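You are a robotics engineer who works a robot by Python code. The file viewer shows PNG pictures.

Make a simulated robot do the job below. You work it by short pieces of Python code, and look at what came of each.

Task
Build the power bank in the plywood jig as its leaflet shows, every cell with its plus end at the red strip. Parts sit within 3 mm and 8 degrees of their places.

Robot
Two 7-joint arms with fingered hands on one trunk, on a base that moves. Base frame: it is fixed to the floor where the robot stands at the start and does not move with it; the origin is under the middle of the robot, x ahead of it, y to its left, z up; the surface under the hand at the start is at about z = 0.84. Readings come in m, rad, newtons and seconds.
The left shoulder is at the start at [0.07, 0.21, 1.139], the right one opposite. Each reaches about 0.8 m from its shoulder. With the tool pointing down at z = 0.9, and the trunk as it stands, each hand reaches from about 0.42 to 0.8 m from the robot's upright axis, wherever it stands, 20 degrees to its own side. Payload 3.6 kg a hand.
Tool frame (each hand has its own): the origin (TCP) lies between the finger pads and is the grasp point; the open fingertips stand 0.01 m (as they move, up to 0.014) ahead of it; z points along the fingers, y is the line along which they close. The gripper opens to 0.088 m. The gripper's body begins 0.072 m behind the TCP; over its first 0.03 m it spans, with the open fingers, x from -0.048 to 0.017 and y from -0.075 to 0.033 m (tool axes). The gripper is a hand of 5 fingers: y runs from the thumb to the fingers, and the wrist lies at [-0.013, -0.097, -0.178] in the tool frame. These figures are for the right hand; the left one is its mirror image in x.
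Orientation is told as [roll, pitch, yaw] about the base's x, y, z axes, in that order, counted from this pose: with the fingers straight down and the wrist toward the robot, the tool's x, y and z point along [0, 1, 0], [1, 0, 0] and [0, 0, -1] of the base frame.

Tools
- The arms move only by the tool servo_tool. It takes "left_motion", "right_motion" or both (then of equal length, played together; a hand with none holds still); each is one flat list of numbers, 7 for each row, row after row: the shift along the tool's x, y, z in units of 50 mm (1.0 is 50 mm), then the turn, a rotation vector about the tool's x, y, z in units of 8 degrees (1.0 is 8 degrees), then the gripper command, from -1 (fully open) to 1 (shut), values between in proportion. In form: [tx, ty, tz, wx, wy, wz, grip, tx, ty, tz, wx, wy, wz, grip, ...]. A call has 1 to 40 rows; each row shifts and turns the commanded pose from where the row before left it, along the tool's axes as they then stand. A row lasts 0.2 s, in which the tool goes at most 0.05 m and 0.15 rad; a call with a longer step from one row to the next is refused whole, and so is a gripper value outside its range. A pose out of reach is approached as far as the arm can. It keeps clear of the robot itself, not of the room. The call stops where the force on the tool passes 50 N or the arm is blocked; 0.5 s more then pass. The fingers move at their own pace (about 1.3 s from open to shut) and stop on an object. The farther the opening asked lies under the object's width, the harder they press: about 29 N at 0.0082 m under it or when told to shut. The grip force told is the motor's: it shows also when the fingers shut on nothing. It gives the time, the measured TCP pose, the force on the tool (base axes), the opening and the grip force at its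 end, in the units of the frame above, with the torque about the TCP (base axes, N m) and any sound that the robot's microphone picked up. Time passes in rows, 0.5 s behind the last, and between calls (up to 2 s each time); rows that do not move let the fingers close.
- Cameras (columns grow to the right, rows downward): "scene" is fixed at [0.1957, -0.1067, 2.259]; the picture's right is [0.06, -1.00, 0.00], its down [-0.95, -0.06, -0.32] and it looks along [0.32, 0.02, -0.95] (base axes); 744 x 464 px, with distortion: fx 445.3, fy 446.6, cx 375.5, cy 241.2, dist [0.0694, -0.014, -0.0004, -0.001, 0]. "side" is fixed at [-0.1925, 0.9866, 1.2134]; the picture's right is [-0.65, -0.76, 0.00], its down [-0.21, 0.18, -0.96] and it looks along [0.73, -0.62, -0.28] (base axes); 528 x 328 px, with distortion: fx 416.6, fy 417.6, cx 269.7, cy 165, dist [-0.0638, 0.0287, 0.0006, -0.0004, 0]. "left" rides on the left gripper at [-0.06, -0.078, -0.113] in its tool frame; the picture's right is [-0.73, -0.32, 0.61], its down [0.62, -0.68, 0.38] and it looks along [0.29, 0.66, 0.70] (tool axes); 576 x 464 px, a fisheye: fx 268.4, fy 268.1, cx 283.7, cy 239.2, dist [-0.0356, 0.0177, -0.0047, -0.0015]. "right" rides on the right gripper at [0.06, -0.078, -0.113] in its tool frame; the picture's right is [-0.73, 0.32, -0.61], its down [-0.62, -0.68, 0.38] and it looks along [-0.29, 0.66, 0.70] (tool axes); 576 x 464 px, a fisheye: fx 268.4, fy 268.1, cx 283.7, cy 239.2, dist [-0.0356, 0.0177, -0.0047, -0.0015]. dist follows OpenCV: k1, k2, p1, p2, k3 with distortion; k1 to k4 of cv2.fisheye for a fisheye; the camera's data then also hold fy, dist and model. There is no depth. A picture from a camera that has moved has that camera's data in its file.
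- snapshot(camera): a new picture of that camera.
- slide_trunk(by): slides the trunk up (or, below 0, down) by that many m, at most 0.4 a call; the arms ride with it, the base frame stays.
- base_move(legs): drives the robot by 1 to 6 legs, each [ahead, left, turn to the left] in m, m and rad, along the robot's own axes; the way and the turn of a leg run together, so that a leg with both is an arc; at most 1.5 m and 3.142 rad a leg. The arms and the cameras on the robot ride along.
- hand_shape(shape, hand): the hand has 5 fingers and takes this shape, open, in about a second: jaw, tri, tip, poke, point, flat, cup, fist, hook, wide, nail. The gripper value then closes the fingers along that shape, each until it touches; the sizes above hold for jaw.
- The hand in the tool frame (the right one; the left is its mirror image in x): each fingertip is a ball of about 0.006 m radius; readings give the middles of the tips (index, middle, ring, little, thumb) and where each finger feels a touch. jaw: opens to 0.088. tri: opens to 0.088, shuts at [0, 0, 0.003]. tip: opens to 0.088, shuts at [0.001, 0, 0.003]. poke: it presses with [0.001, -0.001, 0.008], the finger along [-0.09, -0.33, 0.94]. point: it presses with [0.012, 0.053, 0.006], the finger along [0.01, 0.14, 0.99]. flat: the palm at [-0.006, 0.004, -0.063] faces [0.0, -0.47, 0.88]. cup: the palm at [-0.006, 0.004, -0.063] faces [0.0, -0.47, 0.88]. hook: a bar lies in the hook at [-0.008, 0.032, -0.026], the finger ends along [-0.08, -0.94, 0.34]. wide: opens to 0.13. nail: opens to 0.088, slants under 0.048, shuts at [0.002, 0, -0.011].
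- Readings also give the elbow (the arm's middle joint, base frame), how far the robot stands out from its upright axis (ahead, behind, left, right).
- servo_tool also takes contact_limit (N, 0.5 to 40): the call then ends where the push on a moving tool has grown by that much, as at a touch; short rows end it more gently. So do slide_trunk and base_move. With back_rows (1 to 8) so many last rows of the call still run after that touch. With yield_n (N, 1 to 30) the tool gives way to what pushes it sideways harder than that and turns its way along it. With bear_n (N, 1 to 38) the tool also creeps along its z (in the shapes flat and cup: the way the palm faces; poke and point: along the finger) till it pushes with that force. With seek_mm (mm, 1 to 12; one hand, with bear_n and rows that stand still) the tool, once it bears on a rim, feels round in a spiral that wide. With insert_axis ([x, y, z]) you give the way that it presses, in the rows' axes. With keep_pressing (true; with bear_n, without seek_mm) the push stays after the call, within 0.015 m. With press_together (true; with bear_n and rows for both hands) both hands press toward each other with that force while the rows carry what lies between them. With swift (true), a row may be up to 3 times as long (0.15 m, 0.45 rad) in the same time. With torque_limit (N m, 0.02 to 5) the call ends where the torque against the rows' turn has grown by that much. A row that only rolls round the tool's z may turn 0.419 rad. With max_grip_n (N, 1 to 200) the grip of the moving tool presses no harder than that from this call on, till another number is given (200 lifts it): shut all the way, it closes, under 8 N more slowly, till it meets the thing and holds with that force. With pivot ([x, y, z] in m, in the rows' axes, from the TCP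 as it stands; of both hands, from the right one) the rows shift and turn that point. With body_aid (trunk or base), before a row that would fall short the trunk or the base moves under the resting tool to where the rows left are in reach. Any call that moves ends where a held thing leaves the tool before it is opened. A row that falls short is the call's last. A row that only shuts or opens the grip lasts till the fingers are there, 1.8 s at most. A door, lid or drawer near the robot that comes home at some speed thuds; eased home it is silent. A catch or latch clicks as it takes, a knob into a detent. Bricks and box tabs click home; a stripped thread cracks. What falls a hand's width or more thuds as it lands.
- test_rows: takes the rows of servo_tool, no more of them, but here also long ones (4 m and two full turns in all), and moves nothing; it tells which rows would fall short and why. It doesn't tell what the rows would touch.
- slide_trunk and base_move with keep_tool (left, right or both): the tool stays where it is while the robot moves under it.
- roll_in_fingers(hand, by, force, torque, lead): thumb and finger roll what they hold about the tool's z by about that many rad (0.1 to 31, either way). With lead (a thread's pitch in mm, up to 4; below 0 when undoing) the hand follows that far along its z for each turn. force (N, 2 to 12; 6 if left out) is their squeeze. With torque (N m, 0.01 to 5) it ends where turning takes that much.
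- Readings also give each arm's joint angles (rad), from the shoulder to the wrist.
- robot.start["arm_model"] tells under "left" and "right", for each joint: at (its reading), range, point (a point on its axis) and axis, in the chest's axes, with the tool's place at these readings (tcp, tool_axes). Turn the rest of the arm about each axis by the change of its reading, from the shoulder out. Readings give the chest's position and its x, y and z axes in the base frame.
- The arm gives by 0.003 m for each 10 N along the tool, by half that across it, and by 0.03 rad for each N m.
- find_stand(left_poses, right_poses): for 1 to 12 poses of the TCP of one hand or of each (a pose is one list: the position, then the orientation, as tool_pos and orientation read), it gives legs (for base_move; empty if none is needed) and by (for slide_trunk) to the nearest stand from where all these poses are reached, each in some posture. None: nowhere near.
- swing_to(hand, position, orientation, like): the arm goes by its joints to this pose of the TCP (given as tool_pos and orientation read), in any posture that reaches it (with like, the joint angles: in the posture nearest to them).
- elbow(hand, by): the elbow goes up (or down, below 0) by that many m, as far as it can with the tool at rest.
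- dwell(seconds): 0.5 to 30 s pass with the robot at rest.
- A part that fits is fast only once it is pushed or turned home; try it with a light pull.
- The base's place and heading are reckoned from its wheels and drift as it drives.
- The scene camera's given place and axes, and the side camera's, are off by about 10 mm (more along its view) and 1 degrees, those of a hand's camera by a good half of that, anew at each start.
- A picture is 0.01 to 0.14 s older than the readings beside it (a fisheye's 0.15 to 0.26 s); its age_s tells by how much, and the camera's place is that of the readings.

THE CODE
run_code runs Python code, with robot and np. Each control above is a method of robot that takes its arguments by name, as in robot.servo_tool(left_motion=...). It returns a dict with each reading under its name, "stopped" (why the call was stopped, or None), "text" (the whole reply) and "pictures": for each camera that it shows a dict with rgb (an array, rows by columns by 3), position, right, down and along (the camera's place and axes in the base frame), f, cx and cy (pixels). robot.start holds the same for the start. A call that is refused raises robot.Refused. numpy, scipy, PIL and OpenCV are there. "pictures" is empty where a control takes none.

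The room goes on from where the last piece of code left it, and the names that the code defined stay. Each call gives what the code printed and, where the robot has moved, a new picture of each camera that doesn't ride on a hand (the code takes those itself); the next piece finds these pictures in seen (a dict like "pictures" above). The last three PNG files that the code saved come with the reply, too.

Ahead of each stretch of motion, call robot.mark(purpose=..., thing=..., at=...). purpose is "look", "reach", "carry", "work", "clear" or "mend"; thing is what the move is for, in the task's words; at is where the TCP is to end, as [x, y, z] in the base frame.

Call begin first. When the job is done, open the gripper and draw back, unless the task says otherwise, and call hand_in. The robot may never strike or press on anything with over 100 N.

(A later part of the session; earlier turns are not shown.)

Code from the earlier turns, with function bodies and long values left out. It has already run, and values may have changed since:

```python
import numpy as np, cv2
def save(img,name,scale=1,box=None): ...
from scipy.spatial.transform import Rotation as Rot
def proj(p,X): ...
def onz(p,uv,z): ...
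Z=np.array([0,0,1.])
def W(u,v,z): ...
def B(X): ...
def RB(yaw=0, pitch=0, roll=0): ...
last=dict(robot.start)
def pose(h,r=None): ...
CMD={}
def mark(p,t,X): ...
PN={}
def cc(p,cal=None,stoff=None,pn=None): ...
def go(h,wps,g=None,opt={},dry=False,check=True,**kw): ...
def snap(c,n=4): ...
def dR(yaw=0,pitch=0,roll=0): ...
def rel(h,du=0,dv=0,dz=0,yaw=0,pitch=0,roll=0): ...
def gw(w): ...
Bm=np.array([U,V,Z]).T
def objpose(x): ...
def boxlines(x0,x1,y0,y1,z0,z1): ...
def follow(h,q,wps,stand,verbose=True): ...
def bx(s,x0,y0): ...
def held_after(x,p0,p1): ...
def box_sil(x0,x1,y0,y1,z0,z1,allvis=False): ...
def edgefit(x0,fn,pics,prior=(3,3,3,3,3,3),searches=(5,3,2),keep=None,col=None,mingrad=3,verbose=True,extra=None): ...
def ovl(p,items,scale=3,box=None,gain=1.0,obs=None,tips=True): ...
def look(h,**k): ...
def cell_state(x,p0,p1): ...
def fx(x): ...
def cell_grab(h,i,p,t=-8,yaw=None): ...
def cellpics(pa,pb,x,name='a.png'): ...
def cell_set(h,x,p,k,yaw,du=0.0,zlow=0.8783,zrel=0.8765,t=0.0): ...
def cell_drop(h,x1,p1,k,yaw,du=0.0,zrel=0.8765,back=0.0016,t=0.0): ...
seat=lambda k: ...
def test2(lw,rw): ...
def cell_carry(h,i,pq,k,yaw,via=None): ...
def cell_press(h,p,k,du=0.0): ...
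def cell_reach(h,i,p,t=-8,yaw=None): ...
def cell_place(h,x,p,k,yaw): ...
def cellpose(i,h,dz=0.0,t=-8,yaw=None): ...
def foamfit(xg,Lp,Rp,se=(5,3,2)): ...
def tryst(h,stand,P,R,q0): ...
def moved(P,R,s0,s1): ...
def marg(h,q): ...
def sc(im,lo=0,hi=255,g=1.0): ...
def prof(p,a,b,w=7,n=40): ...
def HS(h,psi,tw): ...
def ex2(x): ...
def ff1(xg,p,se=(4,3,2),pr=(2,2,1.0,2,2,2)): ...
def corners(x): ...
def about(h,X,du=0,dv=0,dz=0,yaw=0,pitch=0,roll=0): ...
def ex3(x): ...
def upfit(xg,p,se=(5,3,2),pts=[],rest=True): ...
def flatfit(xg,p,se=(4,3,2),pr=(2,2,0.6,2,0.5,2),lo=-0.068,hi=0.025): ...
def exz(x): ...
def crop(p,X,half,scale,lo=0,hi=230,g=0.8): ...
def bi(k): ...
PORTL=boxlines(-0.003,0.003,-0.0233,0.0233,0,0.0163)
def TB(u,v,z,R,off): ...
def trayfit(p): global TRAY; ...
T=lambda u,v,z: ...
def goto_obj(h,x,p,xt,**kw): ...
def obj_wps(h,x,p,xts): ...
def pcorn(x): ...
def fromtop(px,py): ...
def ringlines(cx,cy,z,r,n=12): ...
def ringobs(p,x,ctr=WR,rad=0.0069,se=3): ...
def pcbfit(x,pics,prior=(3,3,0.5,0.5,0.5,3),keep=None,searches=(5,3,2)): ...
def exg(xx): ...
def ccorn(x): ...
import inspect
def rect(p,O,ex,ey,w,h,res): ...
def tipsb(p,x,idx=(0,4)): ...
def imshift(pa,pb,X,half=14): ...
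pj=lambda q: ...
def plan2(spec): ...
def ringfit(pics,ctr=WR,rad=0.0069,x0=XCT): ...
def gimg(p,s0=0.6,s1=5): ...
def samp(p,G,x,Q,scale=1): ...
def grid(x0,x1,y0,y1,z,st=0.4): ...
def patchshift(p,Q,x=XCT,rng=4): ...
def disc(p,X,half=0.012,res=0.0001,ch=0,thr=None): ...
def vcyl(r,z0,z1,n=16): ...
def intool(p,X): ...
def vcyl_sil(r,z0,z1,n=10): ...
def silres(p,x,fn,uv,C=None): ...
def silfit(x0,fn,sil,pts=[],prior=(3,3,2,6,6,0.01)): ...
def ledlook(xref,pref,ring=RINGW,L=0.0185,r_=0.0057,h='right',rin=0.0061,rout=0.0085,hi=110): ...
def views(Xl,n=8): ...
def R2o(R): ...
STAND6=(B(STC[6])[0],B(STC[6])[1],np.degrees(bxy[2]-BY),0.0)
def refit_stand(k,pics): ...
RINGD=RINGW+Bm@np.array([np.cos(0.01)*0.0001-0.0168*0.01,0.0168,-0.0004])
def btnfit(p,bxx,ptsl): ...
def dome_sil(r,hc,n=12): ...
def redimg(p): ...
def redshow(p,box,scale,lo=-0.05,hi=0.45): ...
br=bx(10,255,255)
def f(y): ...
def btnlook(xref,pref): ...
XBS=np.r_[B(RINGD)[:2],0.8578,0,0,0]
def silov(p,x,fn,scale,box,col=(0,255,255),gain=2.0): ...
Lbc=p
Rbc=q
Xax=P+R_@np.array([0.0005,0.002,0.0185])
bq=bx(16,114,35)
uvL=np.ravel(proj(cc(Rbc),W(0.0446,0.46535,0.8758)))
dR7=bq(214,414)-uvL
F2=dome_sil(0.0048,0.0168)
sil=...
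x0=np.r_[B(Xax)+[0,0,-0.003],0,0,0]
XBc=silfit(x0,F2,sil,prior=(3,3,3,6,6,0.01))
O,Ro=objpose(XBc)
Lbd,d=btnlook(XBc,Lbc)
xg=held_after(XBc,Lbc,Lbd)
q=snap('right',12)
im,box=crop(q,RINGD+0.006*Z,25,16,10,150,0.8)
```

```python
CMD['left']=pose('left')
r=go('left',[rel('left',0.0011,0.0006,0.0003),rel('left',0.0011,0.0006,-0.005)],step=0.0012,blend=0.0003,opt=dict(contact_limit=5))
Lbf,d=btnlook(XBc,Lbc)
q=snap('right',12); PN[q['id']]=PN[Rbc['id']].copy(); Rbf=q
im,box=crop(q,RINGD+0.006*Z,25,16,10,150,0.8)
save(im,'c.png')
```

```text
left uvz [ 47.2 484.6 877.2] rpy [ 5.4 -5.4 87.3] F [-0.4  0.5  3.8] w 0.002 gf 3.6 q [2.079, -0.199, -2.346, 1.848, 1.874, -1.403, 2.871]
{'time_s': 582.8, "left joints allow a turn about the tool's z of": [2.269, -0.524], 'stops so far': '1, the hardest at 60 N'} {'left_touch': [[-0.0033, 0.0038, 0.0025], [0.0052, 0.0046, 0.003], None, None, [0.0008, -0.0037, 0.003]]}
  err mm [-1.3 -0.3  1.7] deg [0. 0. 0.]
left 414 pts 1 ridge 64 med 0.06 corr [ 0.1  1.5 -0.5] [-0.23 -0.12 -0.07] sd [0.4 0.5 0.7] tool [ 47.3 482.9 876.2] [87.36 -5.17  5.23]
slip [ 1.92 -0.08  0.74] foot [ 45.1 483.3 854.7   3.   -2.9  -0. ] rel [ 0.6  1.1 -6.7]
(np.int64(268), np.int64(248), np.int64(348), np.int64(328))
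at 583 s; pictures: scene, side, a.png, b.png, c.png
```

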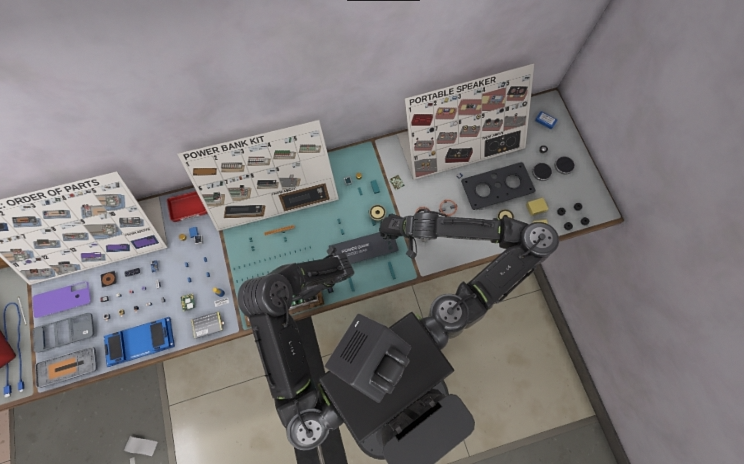

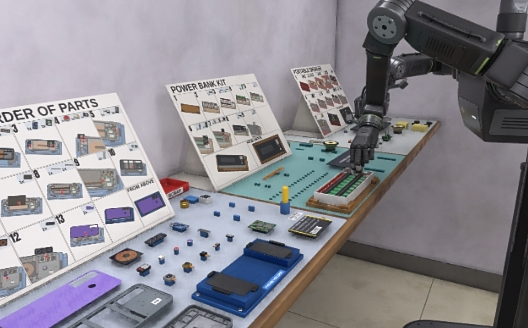

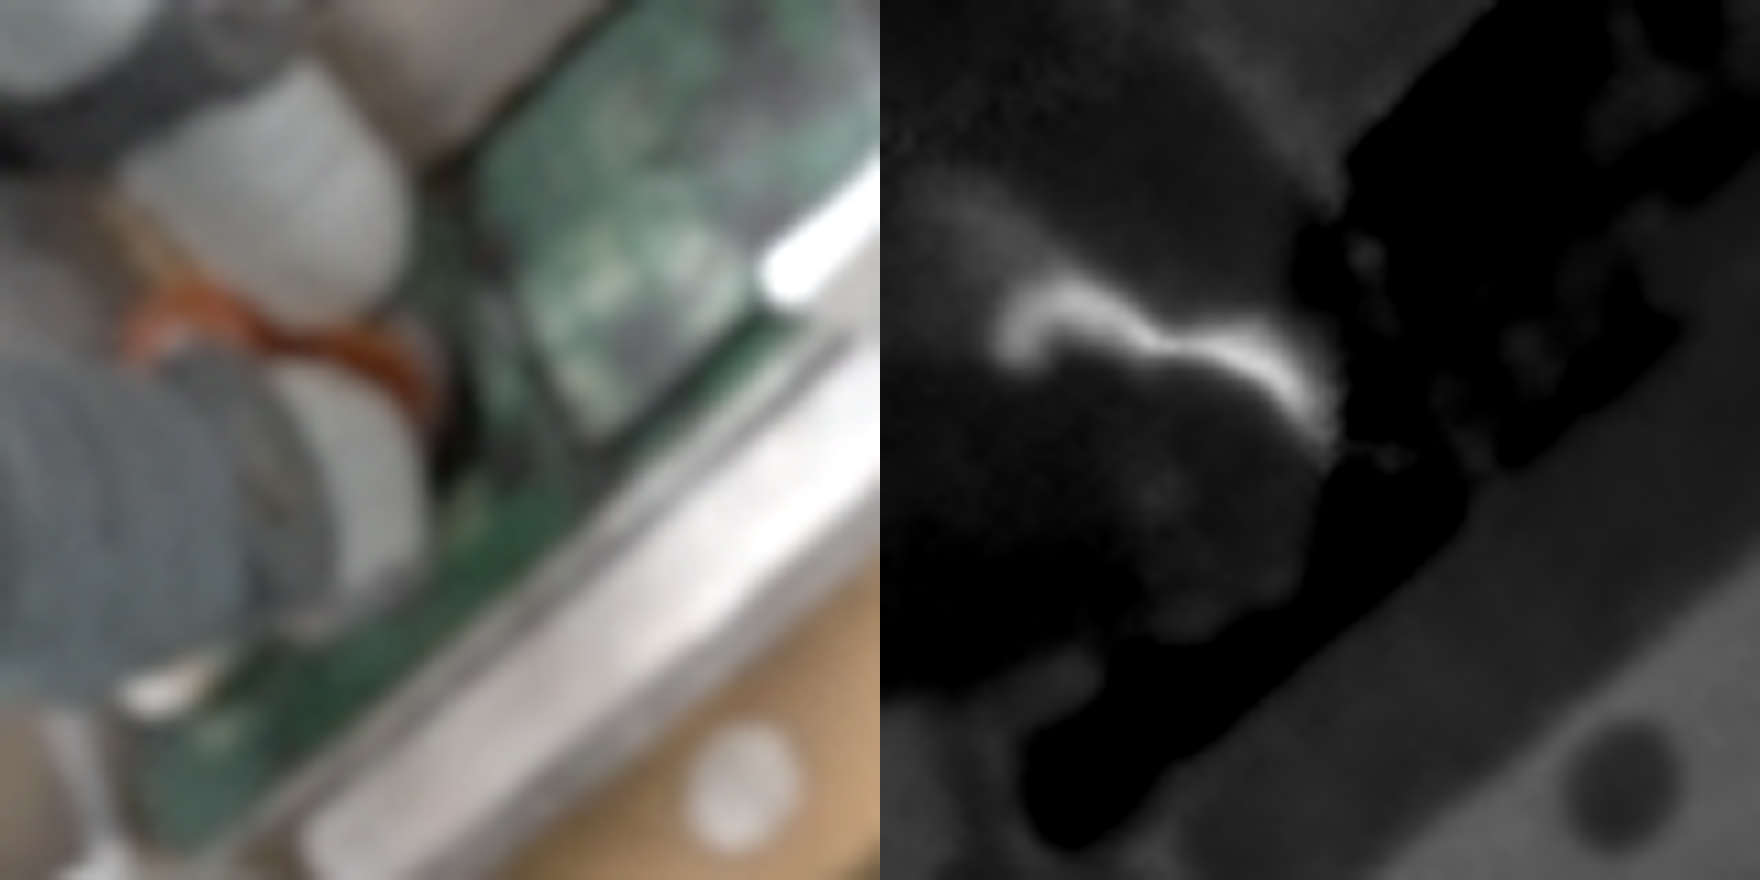

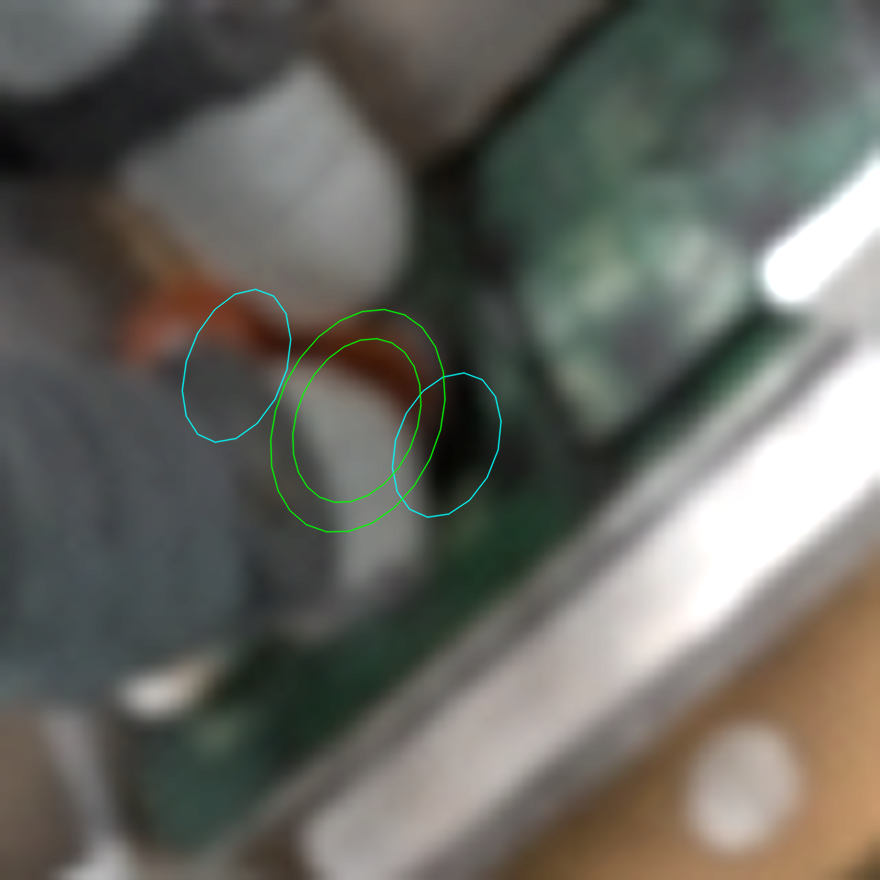

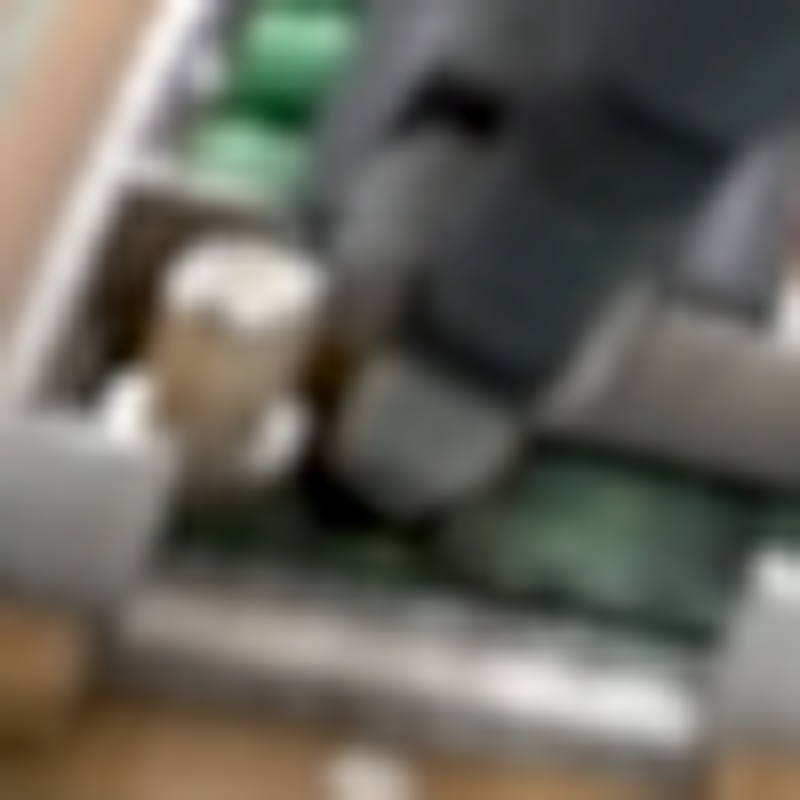

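```python
CMD['left']=pose('left')
mark('clear','red button',rel('left',0,0,0.016)[0])
r=go('left',[rel('left',0.0022,0,0.0028)],g=gw(0.0145),gspan=(0,0.7),nmin=3,hold=1)
p=look('left',sp=0.002); Lbg=p
im,box=crop(p,RINGD+0.008*Z,45,10,0,140,0.75); save(im,'a.png')
save(silov(p,XBS,dome_sil(0.0045,0.0168),10,box),'b.png'); print(r['left_fingertips'])
```

```text
left uvz [ 49.6 484.2 877.8] rpy [ 5.4 -5.4 87.3] F [ 0.5 -0.7  0.3] w 0.0153 gf 0.2 q [2.079, -0.201, -2.34, 1.847, 1.878, -1.407, 2.871]
{'time_s': 584.3, "left joints allow a turn about the tool's z of": [2.269, -0.524], 'stops so far': '1, the hardest at 60 N'} {}
  err mm [ 0.2 -0.4 -2.2] deg [0. 0. 0.]
no matches
left 416 pts 0 ridge 63 med 0.06 corr [-1.1  1.7 -0.8] [-0.19 -0.11 -0.01] sd [0.5 0.7 0.8] tool [ 49.2 482.7 876.1] [87.34 -5.18  5.34]
[[-0.0082, 0.0132, 0.0033], [0.0074, 0.0136, 0.0024], [0.0221, -0.0058, -0.0463], [0.0307, -0.0074, -0.053], [-0.0013, -0.0141, 0.002]]
at 584 s; pictures: scene, side, a.png, b.png
```

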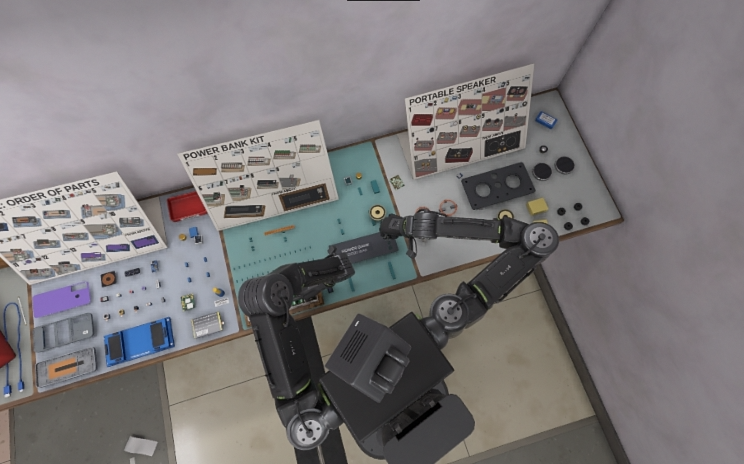

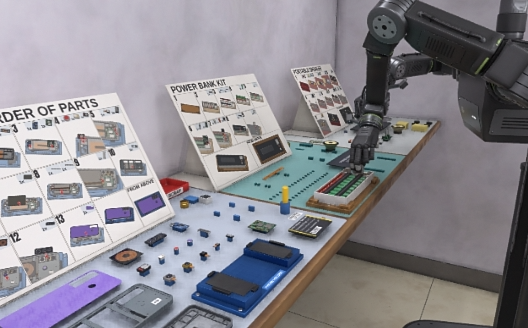

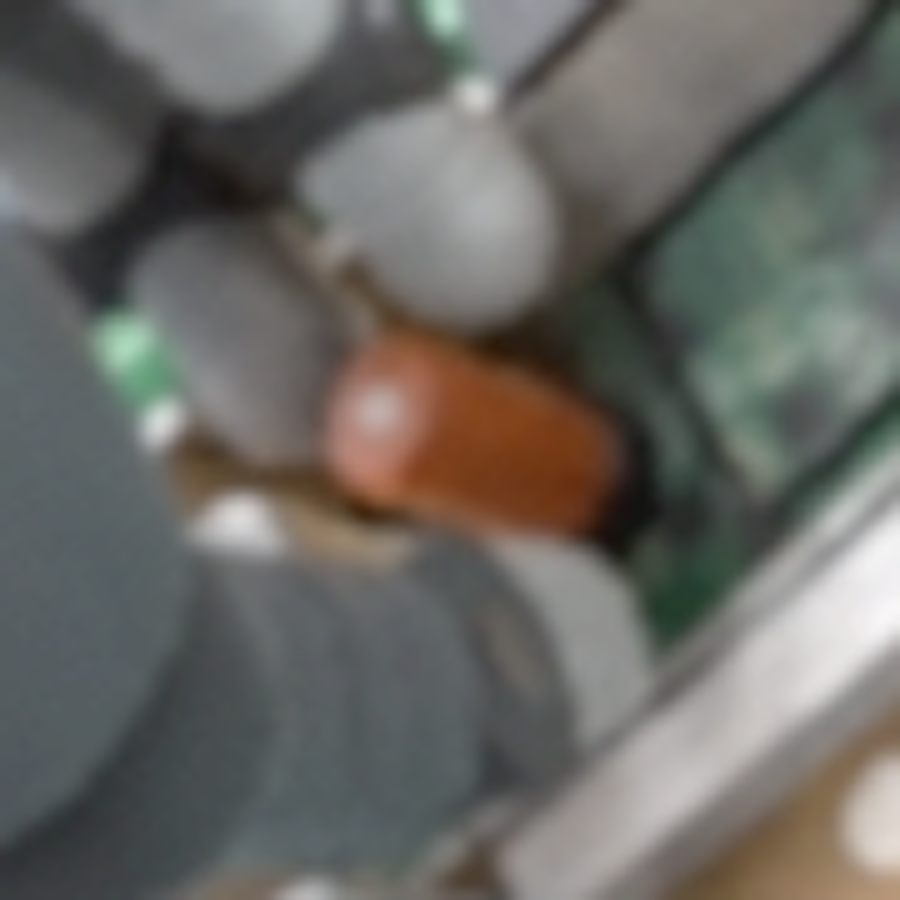

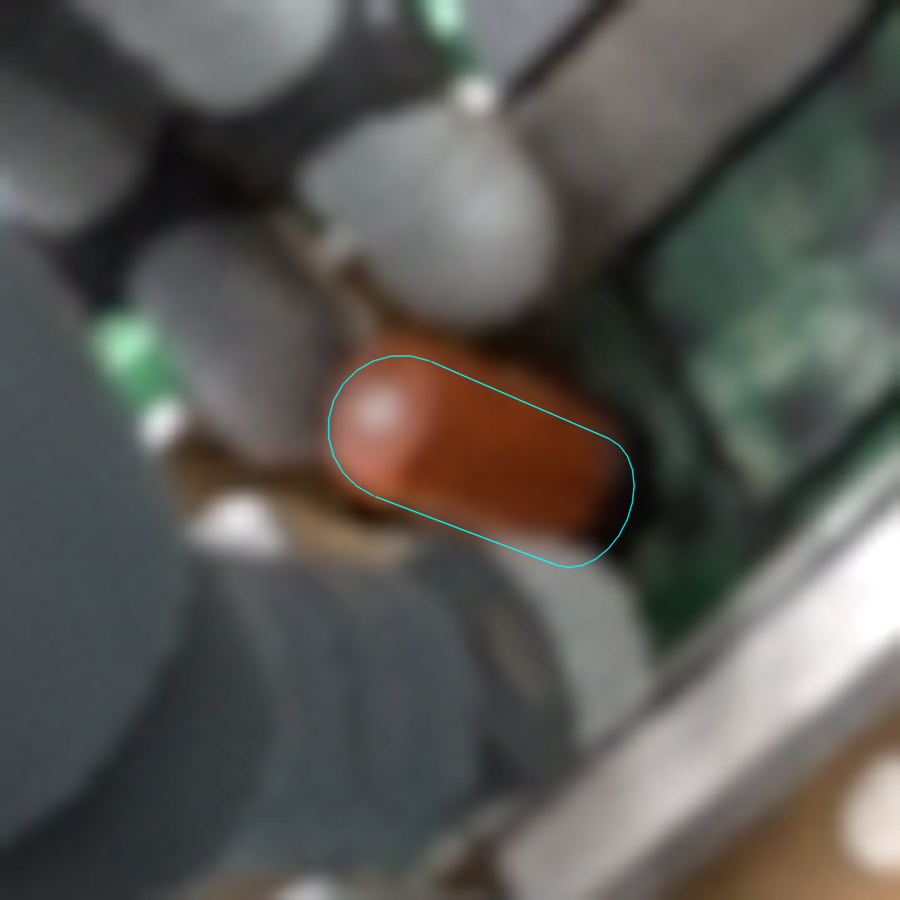

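```python
CMD['left']=pose('left')
r=go('left',[rel('left',0,0,0.024)],step=0.008)
p=look('left',sp=0.002); Lbh=p
im,box=crop(p,W(0.066,0.484,0.86),100,4,0,170,0.75); save(im,'a.png')
import linecache
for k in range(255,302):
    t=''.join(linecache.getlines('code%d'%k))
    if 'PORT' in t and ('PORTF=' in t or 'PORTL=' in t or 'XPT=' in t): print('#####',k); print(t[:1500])
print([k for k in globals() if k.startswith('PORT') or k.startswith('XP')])
```

```text
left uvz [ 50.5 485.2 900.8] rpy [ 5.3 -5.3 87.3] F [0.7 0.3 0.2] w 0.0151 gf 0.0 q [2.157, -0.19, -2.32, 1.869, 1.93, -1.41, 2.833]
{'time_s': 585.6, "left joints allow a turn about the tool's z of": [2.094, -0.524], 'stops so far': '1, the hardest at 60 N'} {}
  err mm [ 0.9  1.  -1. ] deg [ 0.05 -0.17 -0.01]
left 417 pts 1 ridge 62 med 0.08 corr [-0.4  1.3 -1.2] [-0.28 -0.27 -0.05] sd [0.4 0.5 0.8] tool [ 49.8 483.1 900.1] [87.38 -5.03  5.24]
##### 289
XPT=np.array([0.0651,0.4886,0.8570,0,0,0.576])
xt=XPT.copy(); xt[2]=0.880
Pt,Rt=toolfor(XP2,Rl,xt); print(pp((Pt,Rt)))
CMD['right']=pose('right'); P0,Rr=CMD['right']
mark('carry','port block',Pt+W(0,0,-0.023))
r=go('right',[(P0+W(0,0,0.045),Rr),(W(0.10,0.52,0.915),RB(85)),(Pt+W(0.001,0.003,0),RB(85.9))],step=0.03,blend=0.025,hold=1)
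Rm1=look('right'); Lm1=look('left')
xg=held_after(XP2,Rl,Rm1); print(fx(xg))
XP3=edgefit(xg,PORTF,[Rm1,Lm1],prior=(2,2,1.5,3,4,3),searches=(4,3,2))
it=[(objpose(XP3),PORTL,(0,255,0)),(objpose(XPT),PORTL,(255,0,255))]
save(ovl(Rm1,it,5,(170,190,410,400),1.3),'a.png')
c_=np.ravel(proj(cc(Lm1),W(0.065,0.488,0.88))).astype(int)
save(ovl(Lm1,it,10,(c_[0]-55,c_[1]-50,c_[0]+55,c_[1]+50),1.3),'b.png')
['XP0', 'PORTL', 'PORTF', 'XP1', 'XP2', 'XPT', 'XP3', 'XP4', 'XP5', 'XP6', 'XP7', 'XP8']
at 586 s; pictures: scene, side, a.png
```

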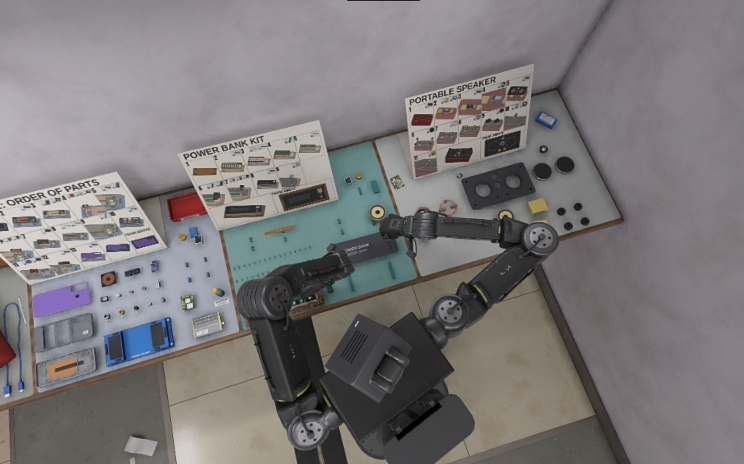

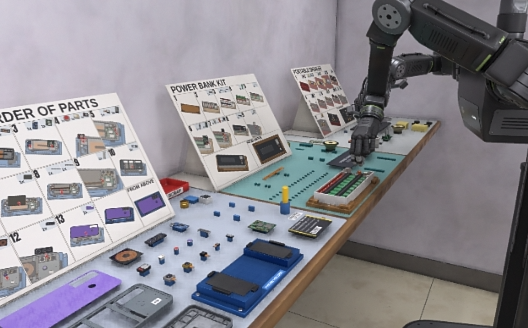

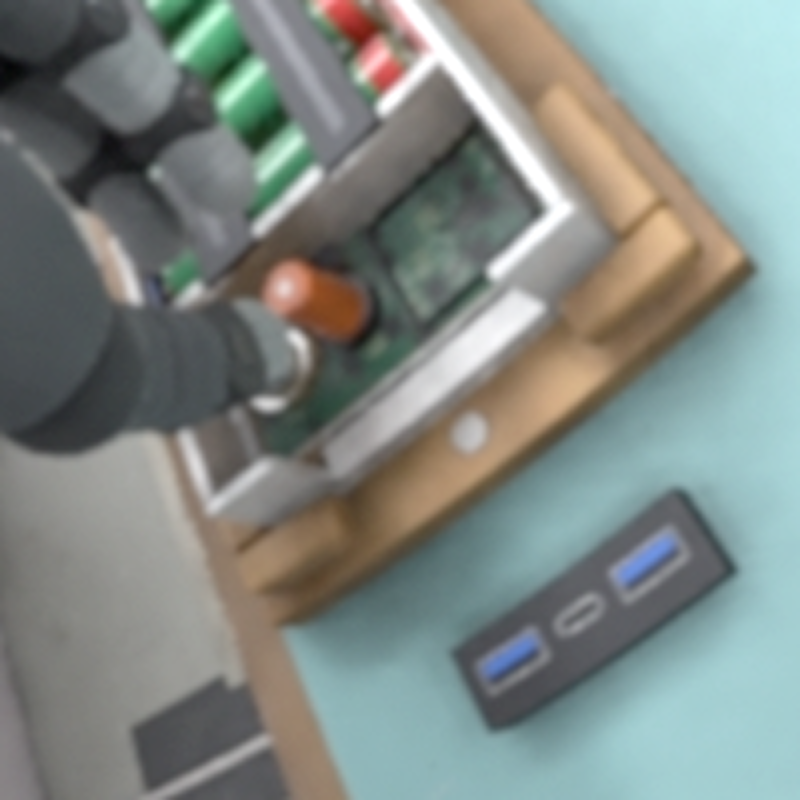

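```python
Lp=np.array(PORTL).reshape(-1,3); print(Lp.min(0)*1000,Lp.max(0)*1000)
c_=np.round(np.ravel(proj(cc(Lbh),W(0.066,0.484,0.86)))).astype(int); b4_=bx(4,c_[0]-100,c_[1]-100)
cor=[onz(cc(Lbh),b4_(*q),0.8467) for q in [(455,652),(680,488),(735,567),(495,730)]]
print(np.round([B(c) for c in cor],4)*1000)
ctr=B(np.mean(cor,0))
x0=np.array([ctr[0]+0.00825,ctr[1],0.8436,0,-89.0,0])
pr=look('right',sp=0.002); Rbh=pr
def portpose(y): # y: u,v,z of bottom-face centre, yaw
    R=Rot.from_euler('z',y[3],degrees=True)*Rot.from_euler('y',-90,degrees=True); return R
# lying model in its own frame: x along its height (top at -x), y length, z thickness
LYF=box_sil(-0.00825,0.00825,-0.0233,0.0233,0,0.0062); LYL=boxlines(-0.00825,0.00825,-0.0233,0.0233,0,0.0062)
XY0=edgefit(np.r_[ctr[:2],0.8405,0,0,0],LYF,[Lbh,Rbh],prior=(3,3,1.5,0.3,0.3,6),searches=(5,3,2))
im,box=crop(Lbh,objpose(XY0)[0],50,8,0,170); a=ovl(Lbh,[(objpose(XY0),LYL,(0,255,0))],8,box,gain=1.5,tips=False)
im,box=crop(Rbh,objpose(XY0)[0],33,12,0,170); b=ovl(Rbh,[(objpose(XY0),LYL,(0,255,0))],12,box,gain=1.5,tips=False)
save(np.hstack([a[:792],b]),'a.png')
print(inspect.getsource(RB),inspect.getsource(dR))
```

```text
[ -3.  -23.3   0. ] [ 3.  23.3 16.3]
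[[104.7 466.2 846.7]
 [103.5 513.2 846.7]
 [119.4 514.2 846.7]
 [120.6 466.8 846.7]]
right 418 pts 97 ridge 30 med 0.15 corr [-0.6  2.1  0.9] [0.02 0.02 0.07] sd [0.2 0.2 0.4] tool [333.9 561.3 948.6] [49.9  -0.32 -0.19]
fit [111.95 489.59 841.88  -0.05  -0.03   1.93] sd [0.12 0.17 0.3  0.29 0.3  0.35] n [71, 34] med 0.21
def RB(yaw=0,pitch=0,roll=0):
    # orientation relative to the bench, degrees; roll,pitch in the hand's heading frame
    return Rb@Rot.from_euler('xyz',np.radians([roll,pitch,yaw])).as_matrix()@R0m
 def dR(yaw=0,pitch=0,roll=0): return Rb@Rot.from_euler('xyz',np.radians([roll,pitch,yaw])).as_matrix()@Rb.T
at 586 s; pictures: a.png
```

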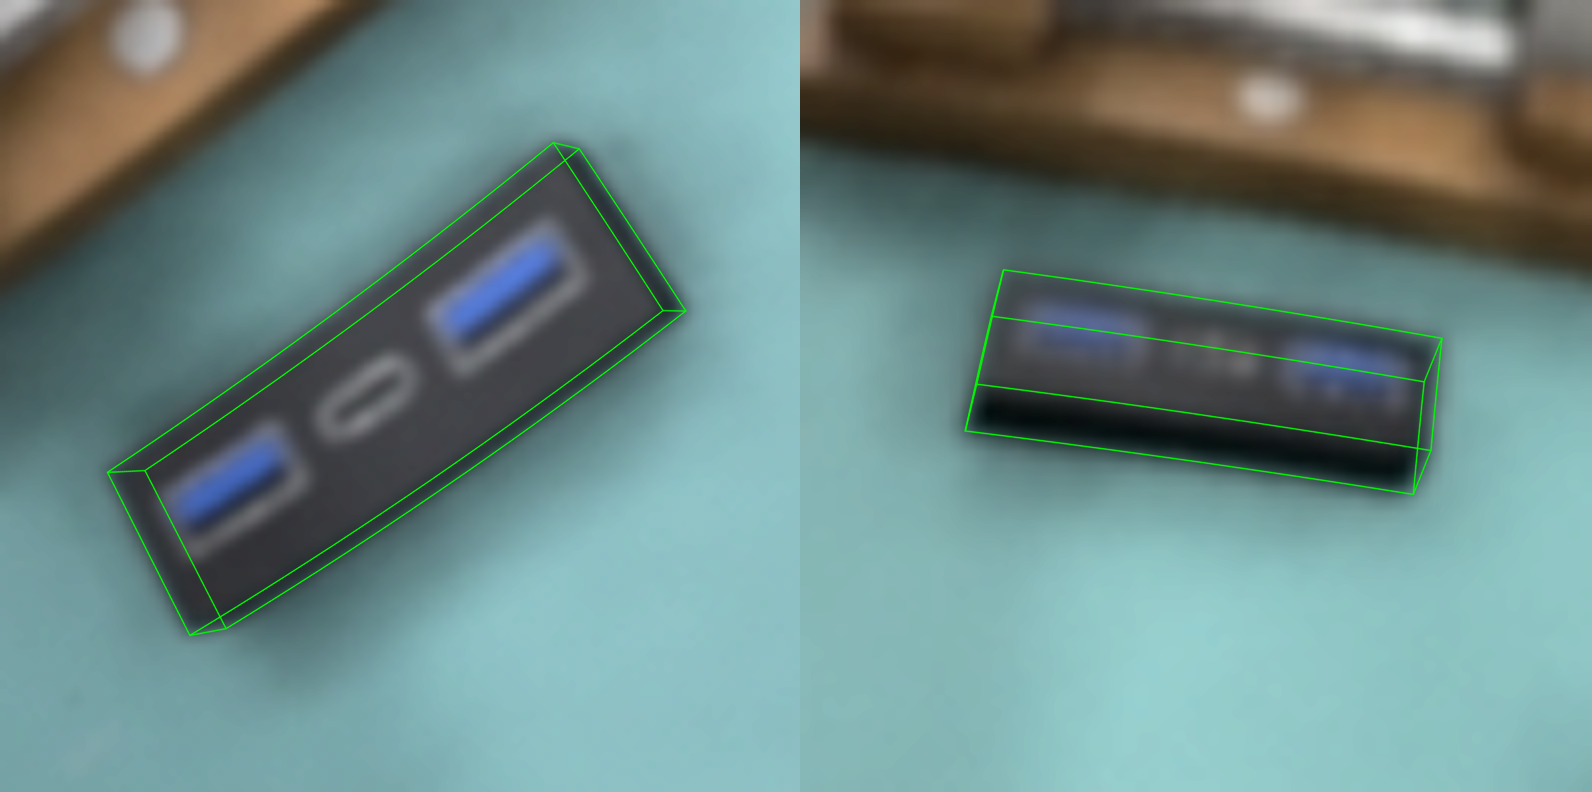

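```python
ql=last['left_joint angles']; qr=last['right_joint angles']
print('left'); follow('left',ql,[(W(-0.02,0.51,0.935),RB(30)),(W(-0.115,0.505,0.93),RB(-75)),(W(-0.265,0.762,0.90),RB(-85)),(W(-0.265,0.762,0.858),RB(-85))],STAND6)
follow('left',ql,[(W(-0.265,0.762,0.90),RB(85)),(W(-0.265,0.762,0.858),RB(85))],STAND6)
print('right')
for p0,p1 in ((-35,50),(-25,58)):
    q_,e=follow('right',qr,[(W(0.14,0.50,0.92),RB(2,p0/2)),(W(0.112,0.490,0.875),RB(2,p0)),(W(0.112,0.490,0.850),RB(2,p0)),(W(0.122,0.490,0.856),RB(2,10)),(W(0.130,0.490,0.856),RB(2,p1)),(W(0.14,0.490,0.89),RB(45,20)),(W(0.13,0.49,0.86),RB(87))],STAND6)
print([ (np.round(j['range'],2)) for j in robot.start['arm_model']['right']['joints']] if 'joints' in robot.start['arm_model']['right'] else robot.start['arm_model']['right'].keys())
```

```text
left
[-20. 510. 935.] err 0.0 end 0.0 [ 2.38  0.26 -2.52  2.3   1.09 -0.91  2.29] elbow [-0.13  0.32  1.34]
[-115.  505.  930.] err 0.2 end 0.0 [ 1.92  0.98 -2.13  1.77  2.34 -0.95 -1.21] elbow [-0.29  0.22  1.19]
[-265.  762.  900.] err 174.3 end 174.3 [ 1.45  0.12 -2.13  0.03  2.86 -1.41 -2.  ] elbow [-0.11  0.41  1.09]
[-265.  762.  858.] err 178.3 end 178.3 [ 1.43  0.19 -2.13  0.1   2.86 -1.41 -2.02] elbow [-0.13  0.4   1.08]
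[-265.  762.  900.] err 52.3 end 52.3 [ 1.74  0.14 -2.57  0.69  1.85 -1.11  1.7 ] elbow [-0.13  0.4   1.17]
[-265.  762.  858.] err 65.6 end 57.3 [ 1.71  0.17 -2.57  0.78  1.81 -1.04  1.8 ] elbow [-0.14  0.4   1.16]
right
[140. 500. 920.] err 38.5 end 0.1 [ 2.27 -0.16 -2.33  2.41  1.08 -1.41  2.89] elbow [0.25 0.46 1.32]
[112. 490. 875.] err 52.6 end 52.6 [ 2.22 -0.4  -2.43  2.27  1.05 -1.41  3.  ] elbow [0.19 0.43 1.29]
[112. 490. 850.] err 59.8 end 59.8 [ 2.12 -0.4  -2.49  2.22  1.   -1.41  3.  ] elbow [0.19 0.45 1.26]
[122. 490. 856.] err 36.0 end 0.1 [ 2.16 -0.03 -2.42  2.21  1.21 -0.92  2.55] elbow [0.28 0.5  1.29]
[130. 490. 856.] err 0.2 end 0.0 [ 1.91  0.31 -2.31  1.83  2.07 -0.91  1.43] elbow [0.37 0.55 1.22]
[140. 490. 890.] err 0.1 end 0.1 [ 2.19  0.28 -2.38  2.22  1.36 -0.68  1.45] elbow [0.37 0.52 1.3 ]
[130. 490. 860.] err 0.0 end 0.0 [ 2.01  0.5  -2.45  2.25  0.64 -0.33  1.15] elbow [0.44 0.54 1.24]
[140. 500. 920.] err 32.9 end 0.0 [ 2.2  -0.02 -2.28  2.4   1.07 -1.41  2.75] elbow [0.29 0.49 1.3 ]
[112. 490. 875.] err 16.1 end 16.1 [ 2.18 -0.4  -2.4   2.26  1.09 -1.41  3.  ] elbow [0.19 0.44 1.28]
[112. 490. 850.] err 23.1 end 23.1 [ 2.09 -0.4  -2.46  2.22  1.04 -1.41  3.  ] elbow [0.19 0.45 1.26]
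[122. 490. 856.] err 3.8 end 0.1 [ 2.15 -0.02 -2.41  2.21  1.21 -0.93  2.55] elbow [0.28 0.5  1.29]
[130. 490. 856.] err 0.2 end 0.0 [ 1.82  0.34 -2.26  1.72  2.19 -1.02  1.28] elbow [0.38 0.56 1.2 ]
[140. 490. 890.] err 0.1 end 0.1 [ 2.17  0.3  -2.36  2.22  1.36 -0.71  1.44] elbow [0.38 0.52 1.29]
[130. 490. 860.] err 0.0 end 0.0 [ 2.    0.51 -2.44  2.25  0.66 -0.33  1.12] elbow [0.44 0.55 1.23]
dict_keys(['at', 'range', 'point', 'axis', 'slides', 'tcp', 'tool_axes'])
at 586 s; pictures: none, as the robot has not moved
```

```python
import inspect
print(pose('left'),pose('right'))
```

```text
(array([0.4732, 0.1185, 0.9008]), array([[-0.94801817, -0.29636608, -0.11588229],
       [-0.30448358,  0.95064557,  0.05968875],
       [ 0.09247327,  0.09187027, -0.99146788]])) (array([ 0.6418, -0.1225,  0.9475]), array([[-0.93805115,  0.34645872,  0.00513808],
       [ 0.34647373,  0.93805669,  0.00236637],
       [-0.00399996,  0.00399999, -0.999984  ]]))
at 586 s; pictures: none, as the robot has not moved
```

```python
pS=snap('scene');pL=snap('left');pR=snap('right')
save(pS['rgb'],'s.png',2);save(sc(pL['rgb'],0,230,0.8),'l.png',2);save(sc(pR['rgb'],0,230,0.8),'r.png',2)
print({k:last[k] for k in last if 'joint' in k or 'elbow' in k or 'base' in k or 'trunk' in k})
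```

```text
{'left_joint angles': [2.157, -0.19, -2.32, 1.869, 1.93, -1.41, 2.833], 'left_elbow': [0.3639, 0.1469, 1.2851], 'right_joint angles': [1.473, 1.6, -1.527, 2.475, 1.276, -0.927, 0.415], 'right_elbow': [0.5792, -0.51, 1.141], 'trunk travel left (down, up)': [-0.675, 0.265], "right joints allow a turn about the tool's z of": [0.0, -2.094], "left joints allow a turn about the tool's z of": [2.094, -0.524]}
at 586 s; pictures: s.png, l.png, r.png
```

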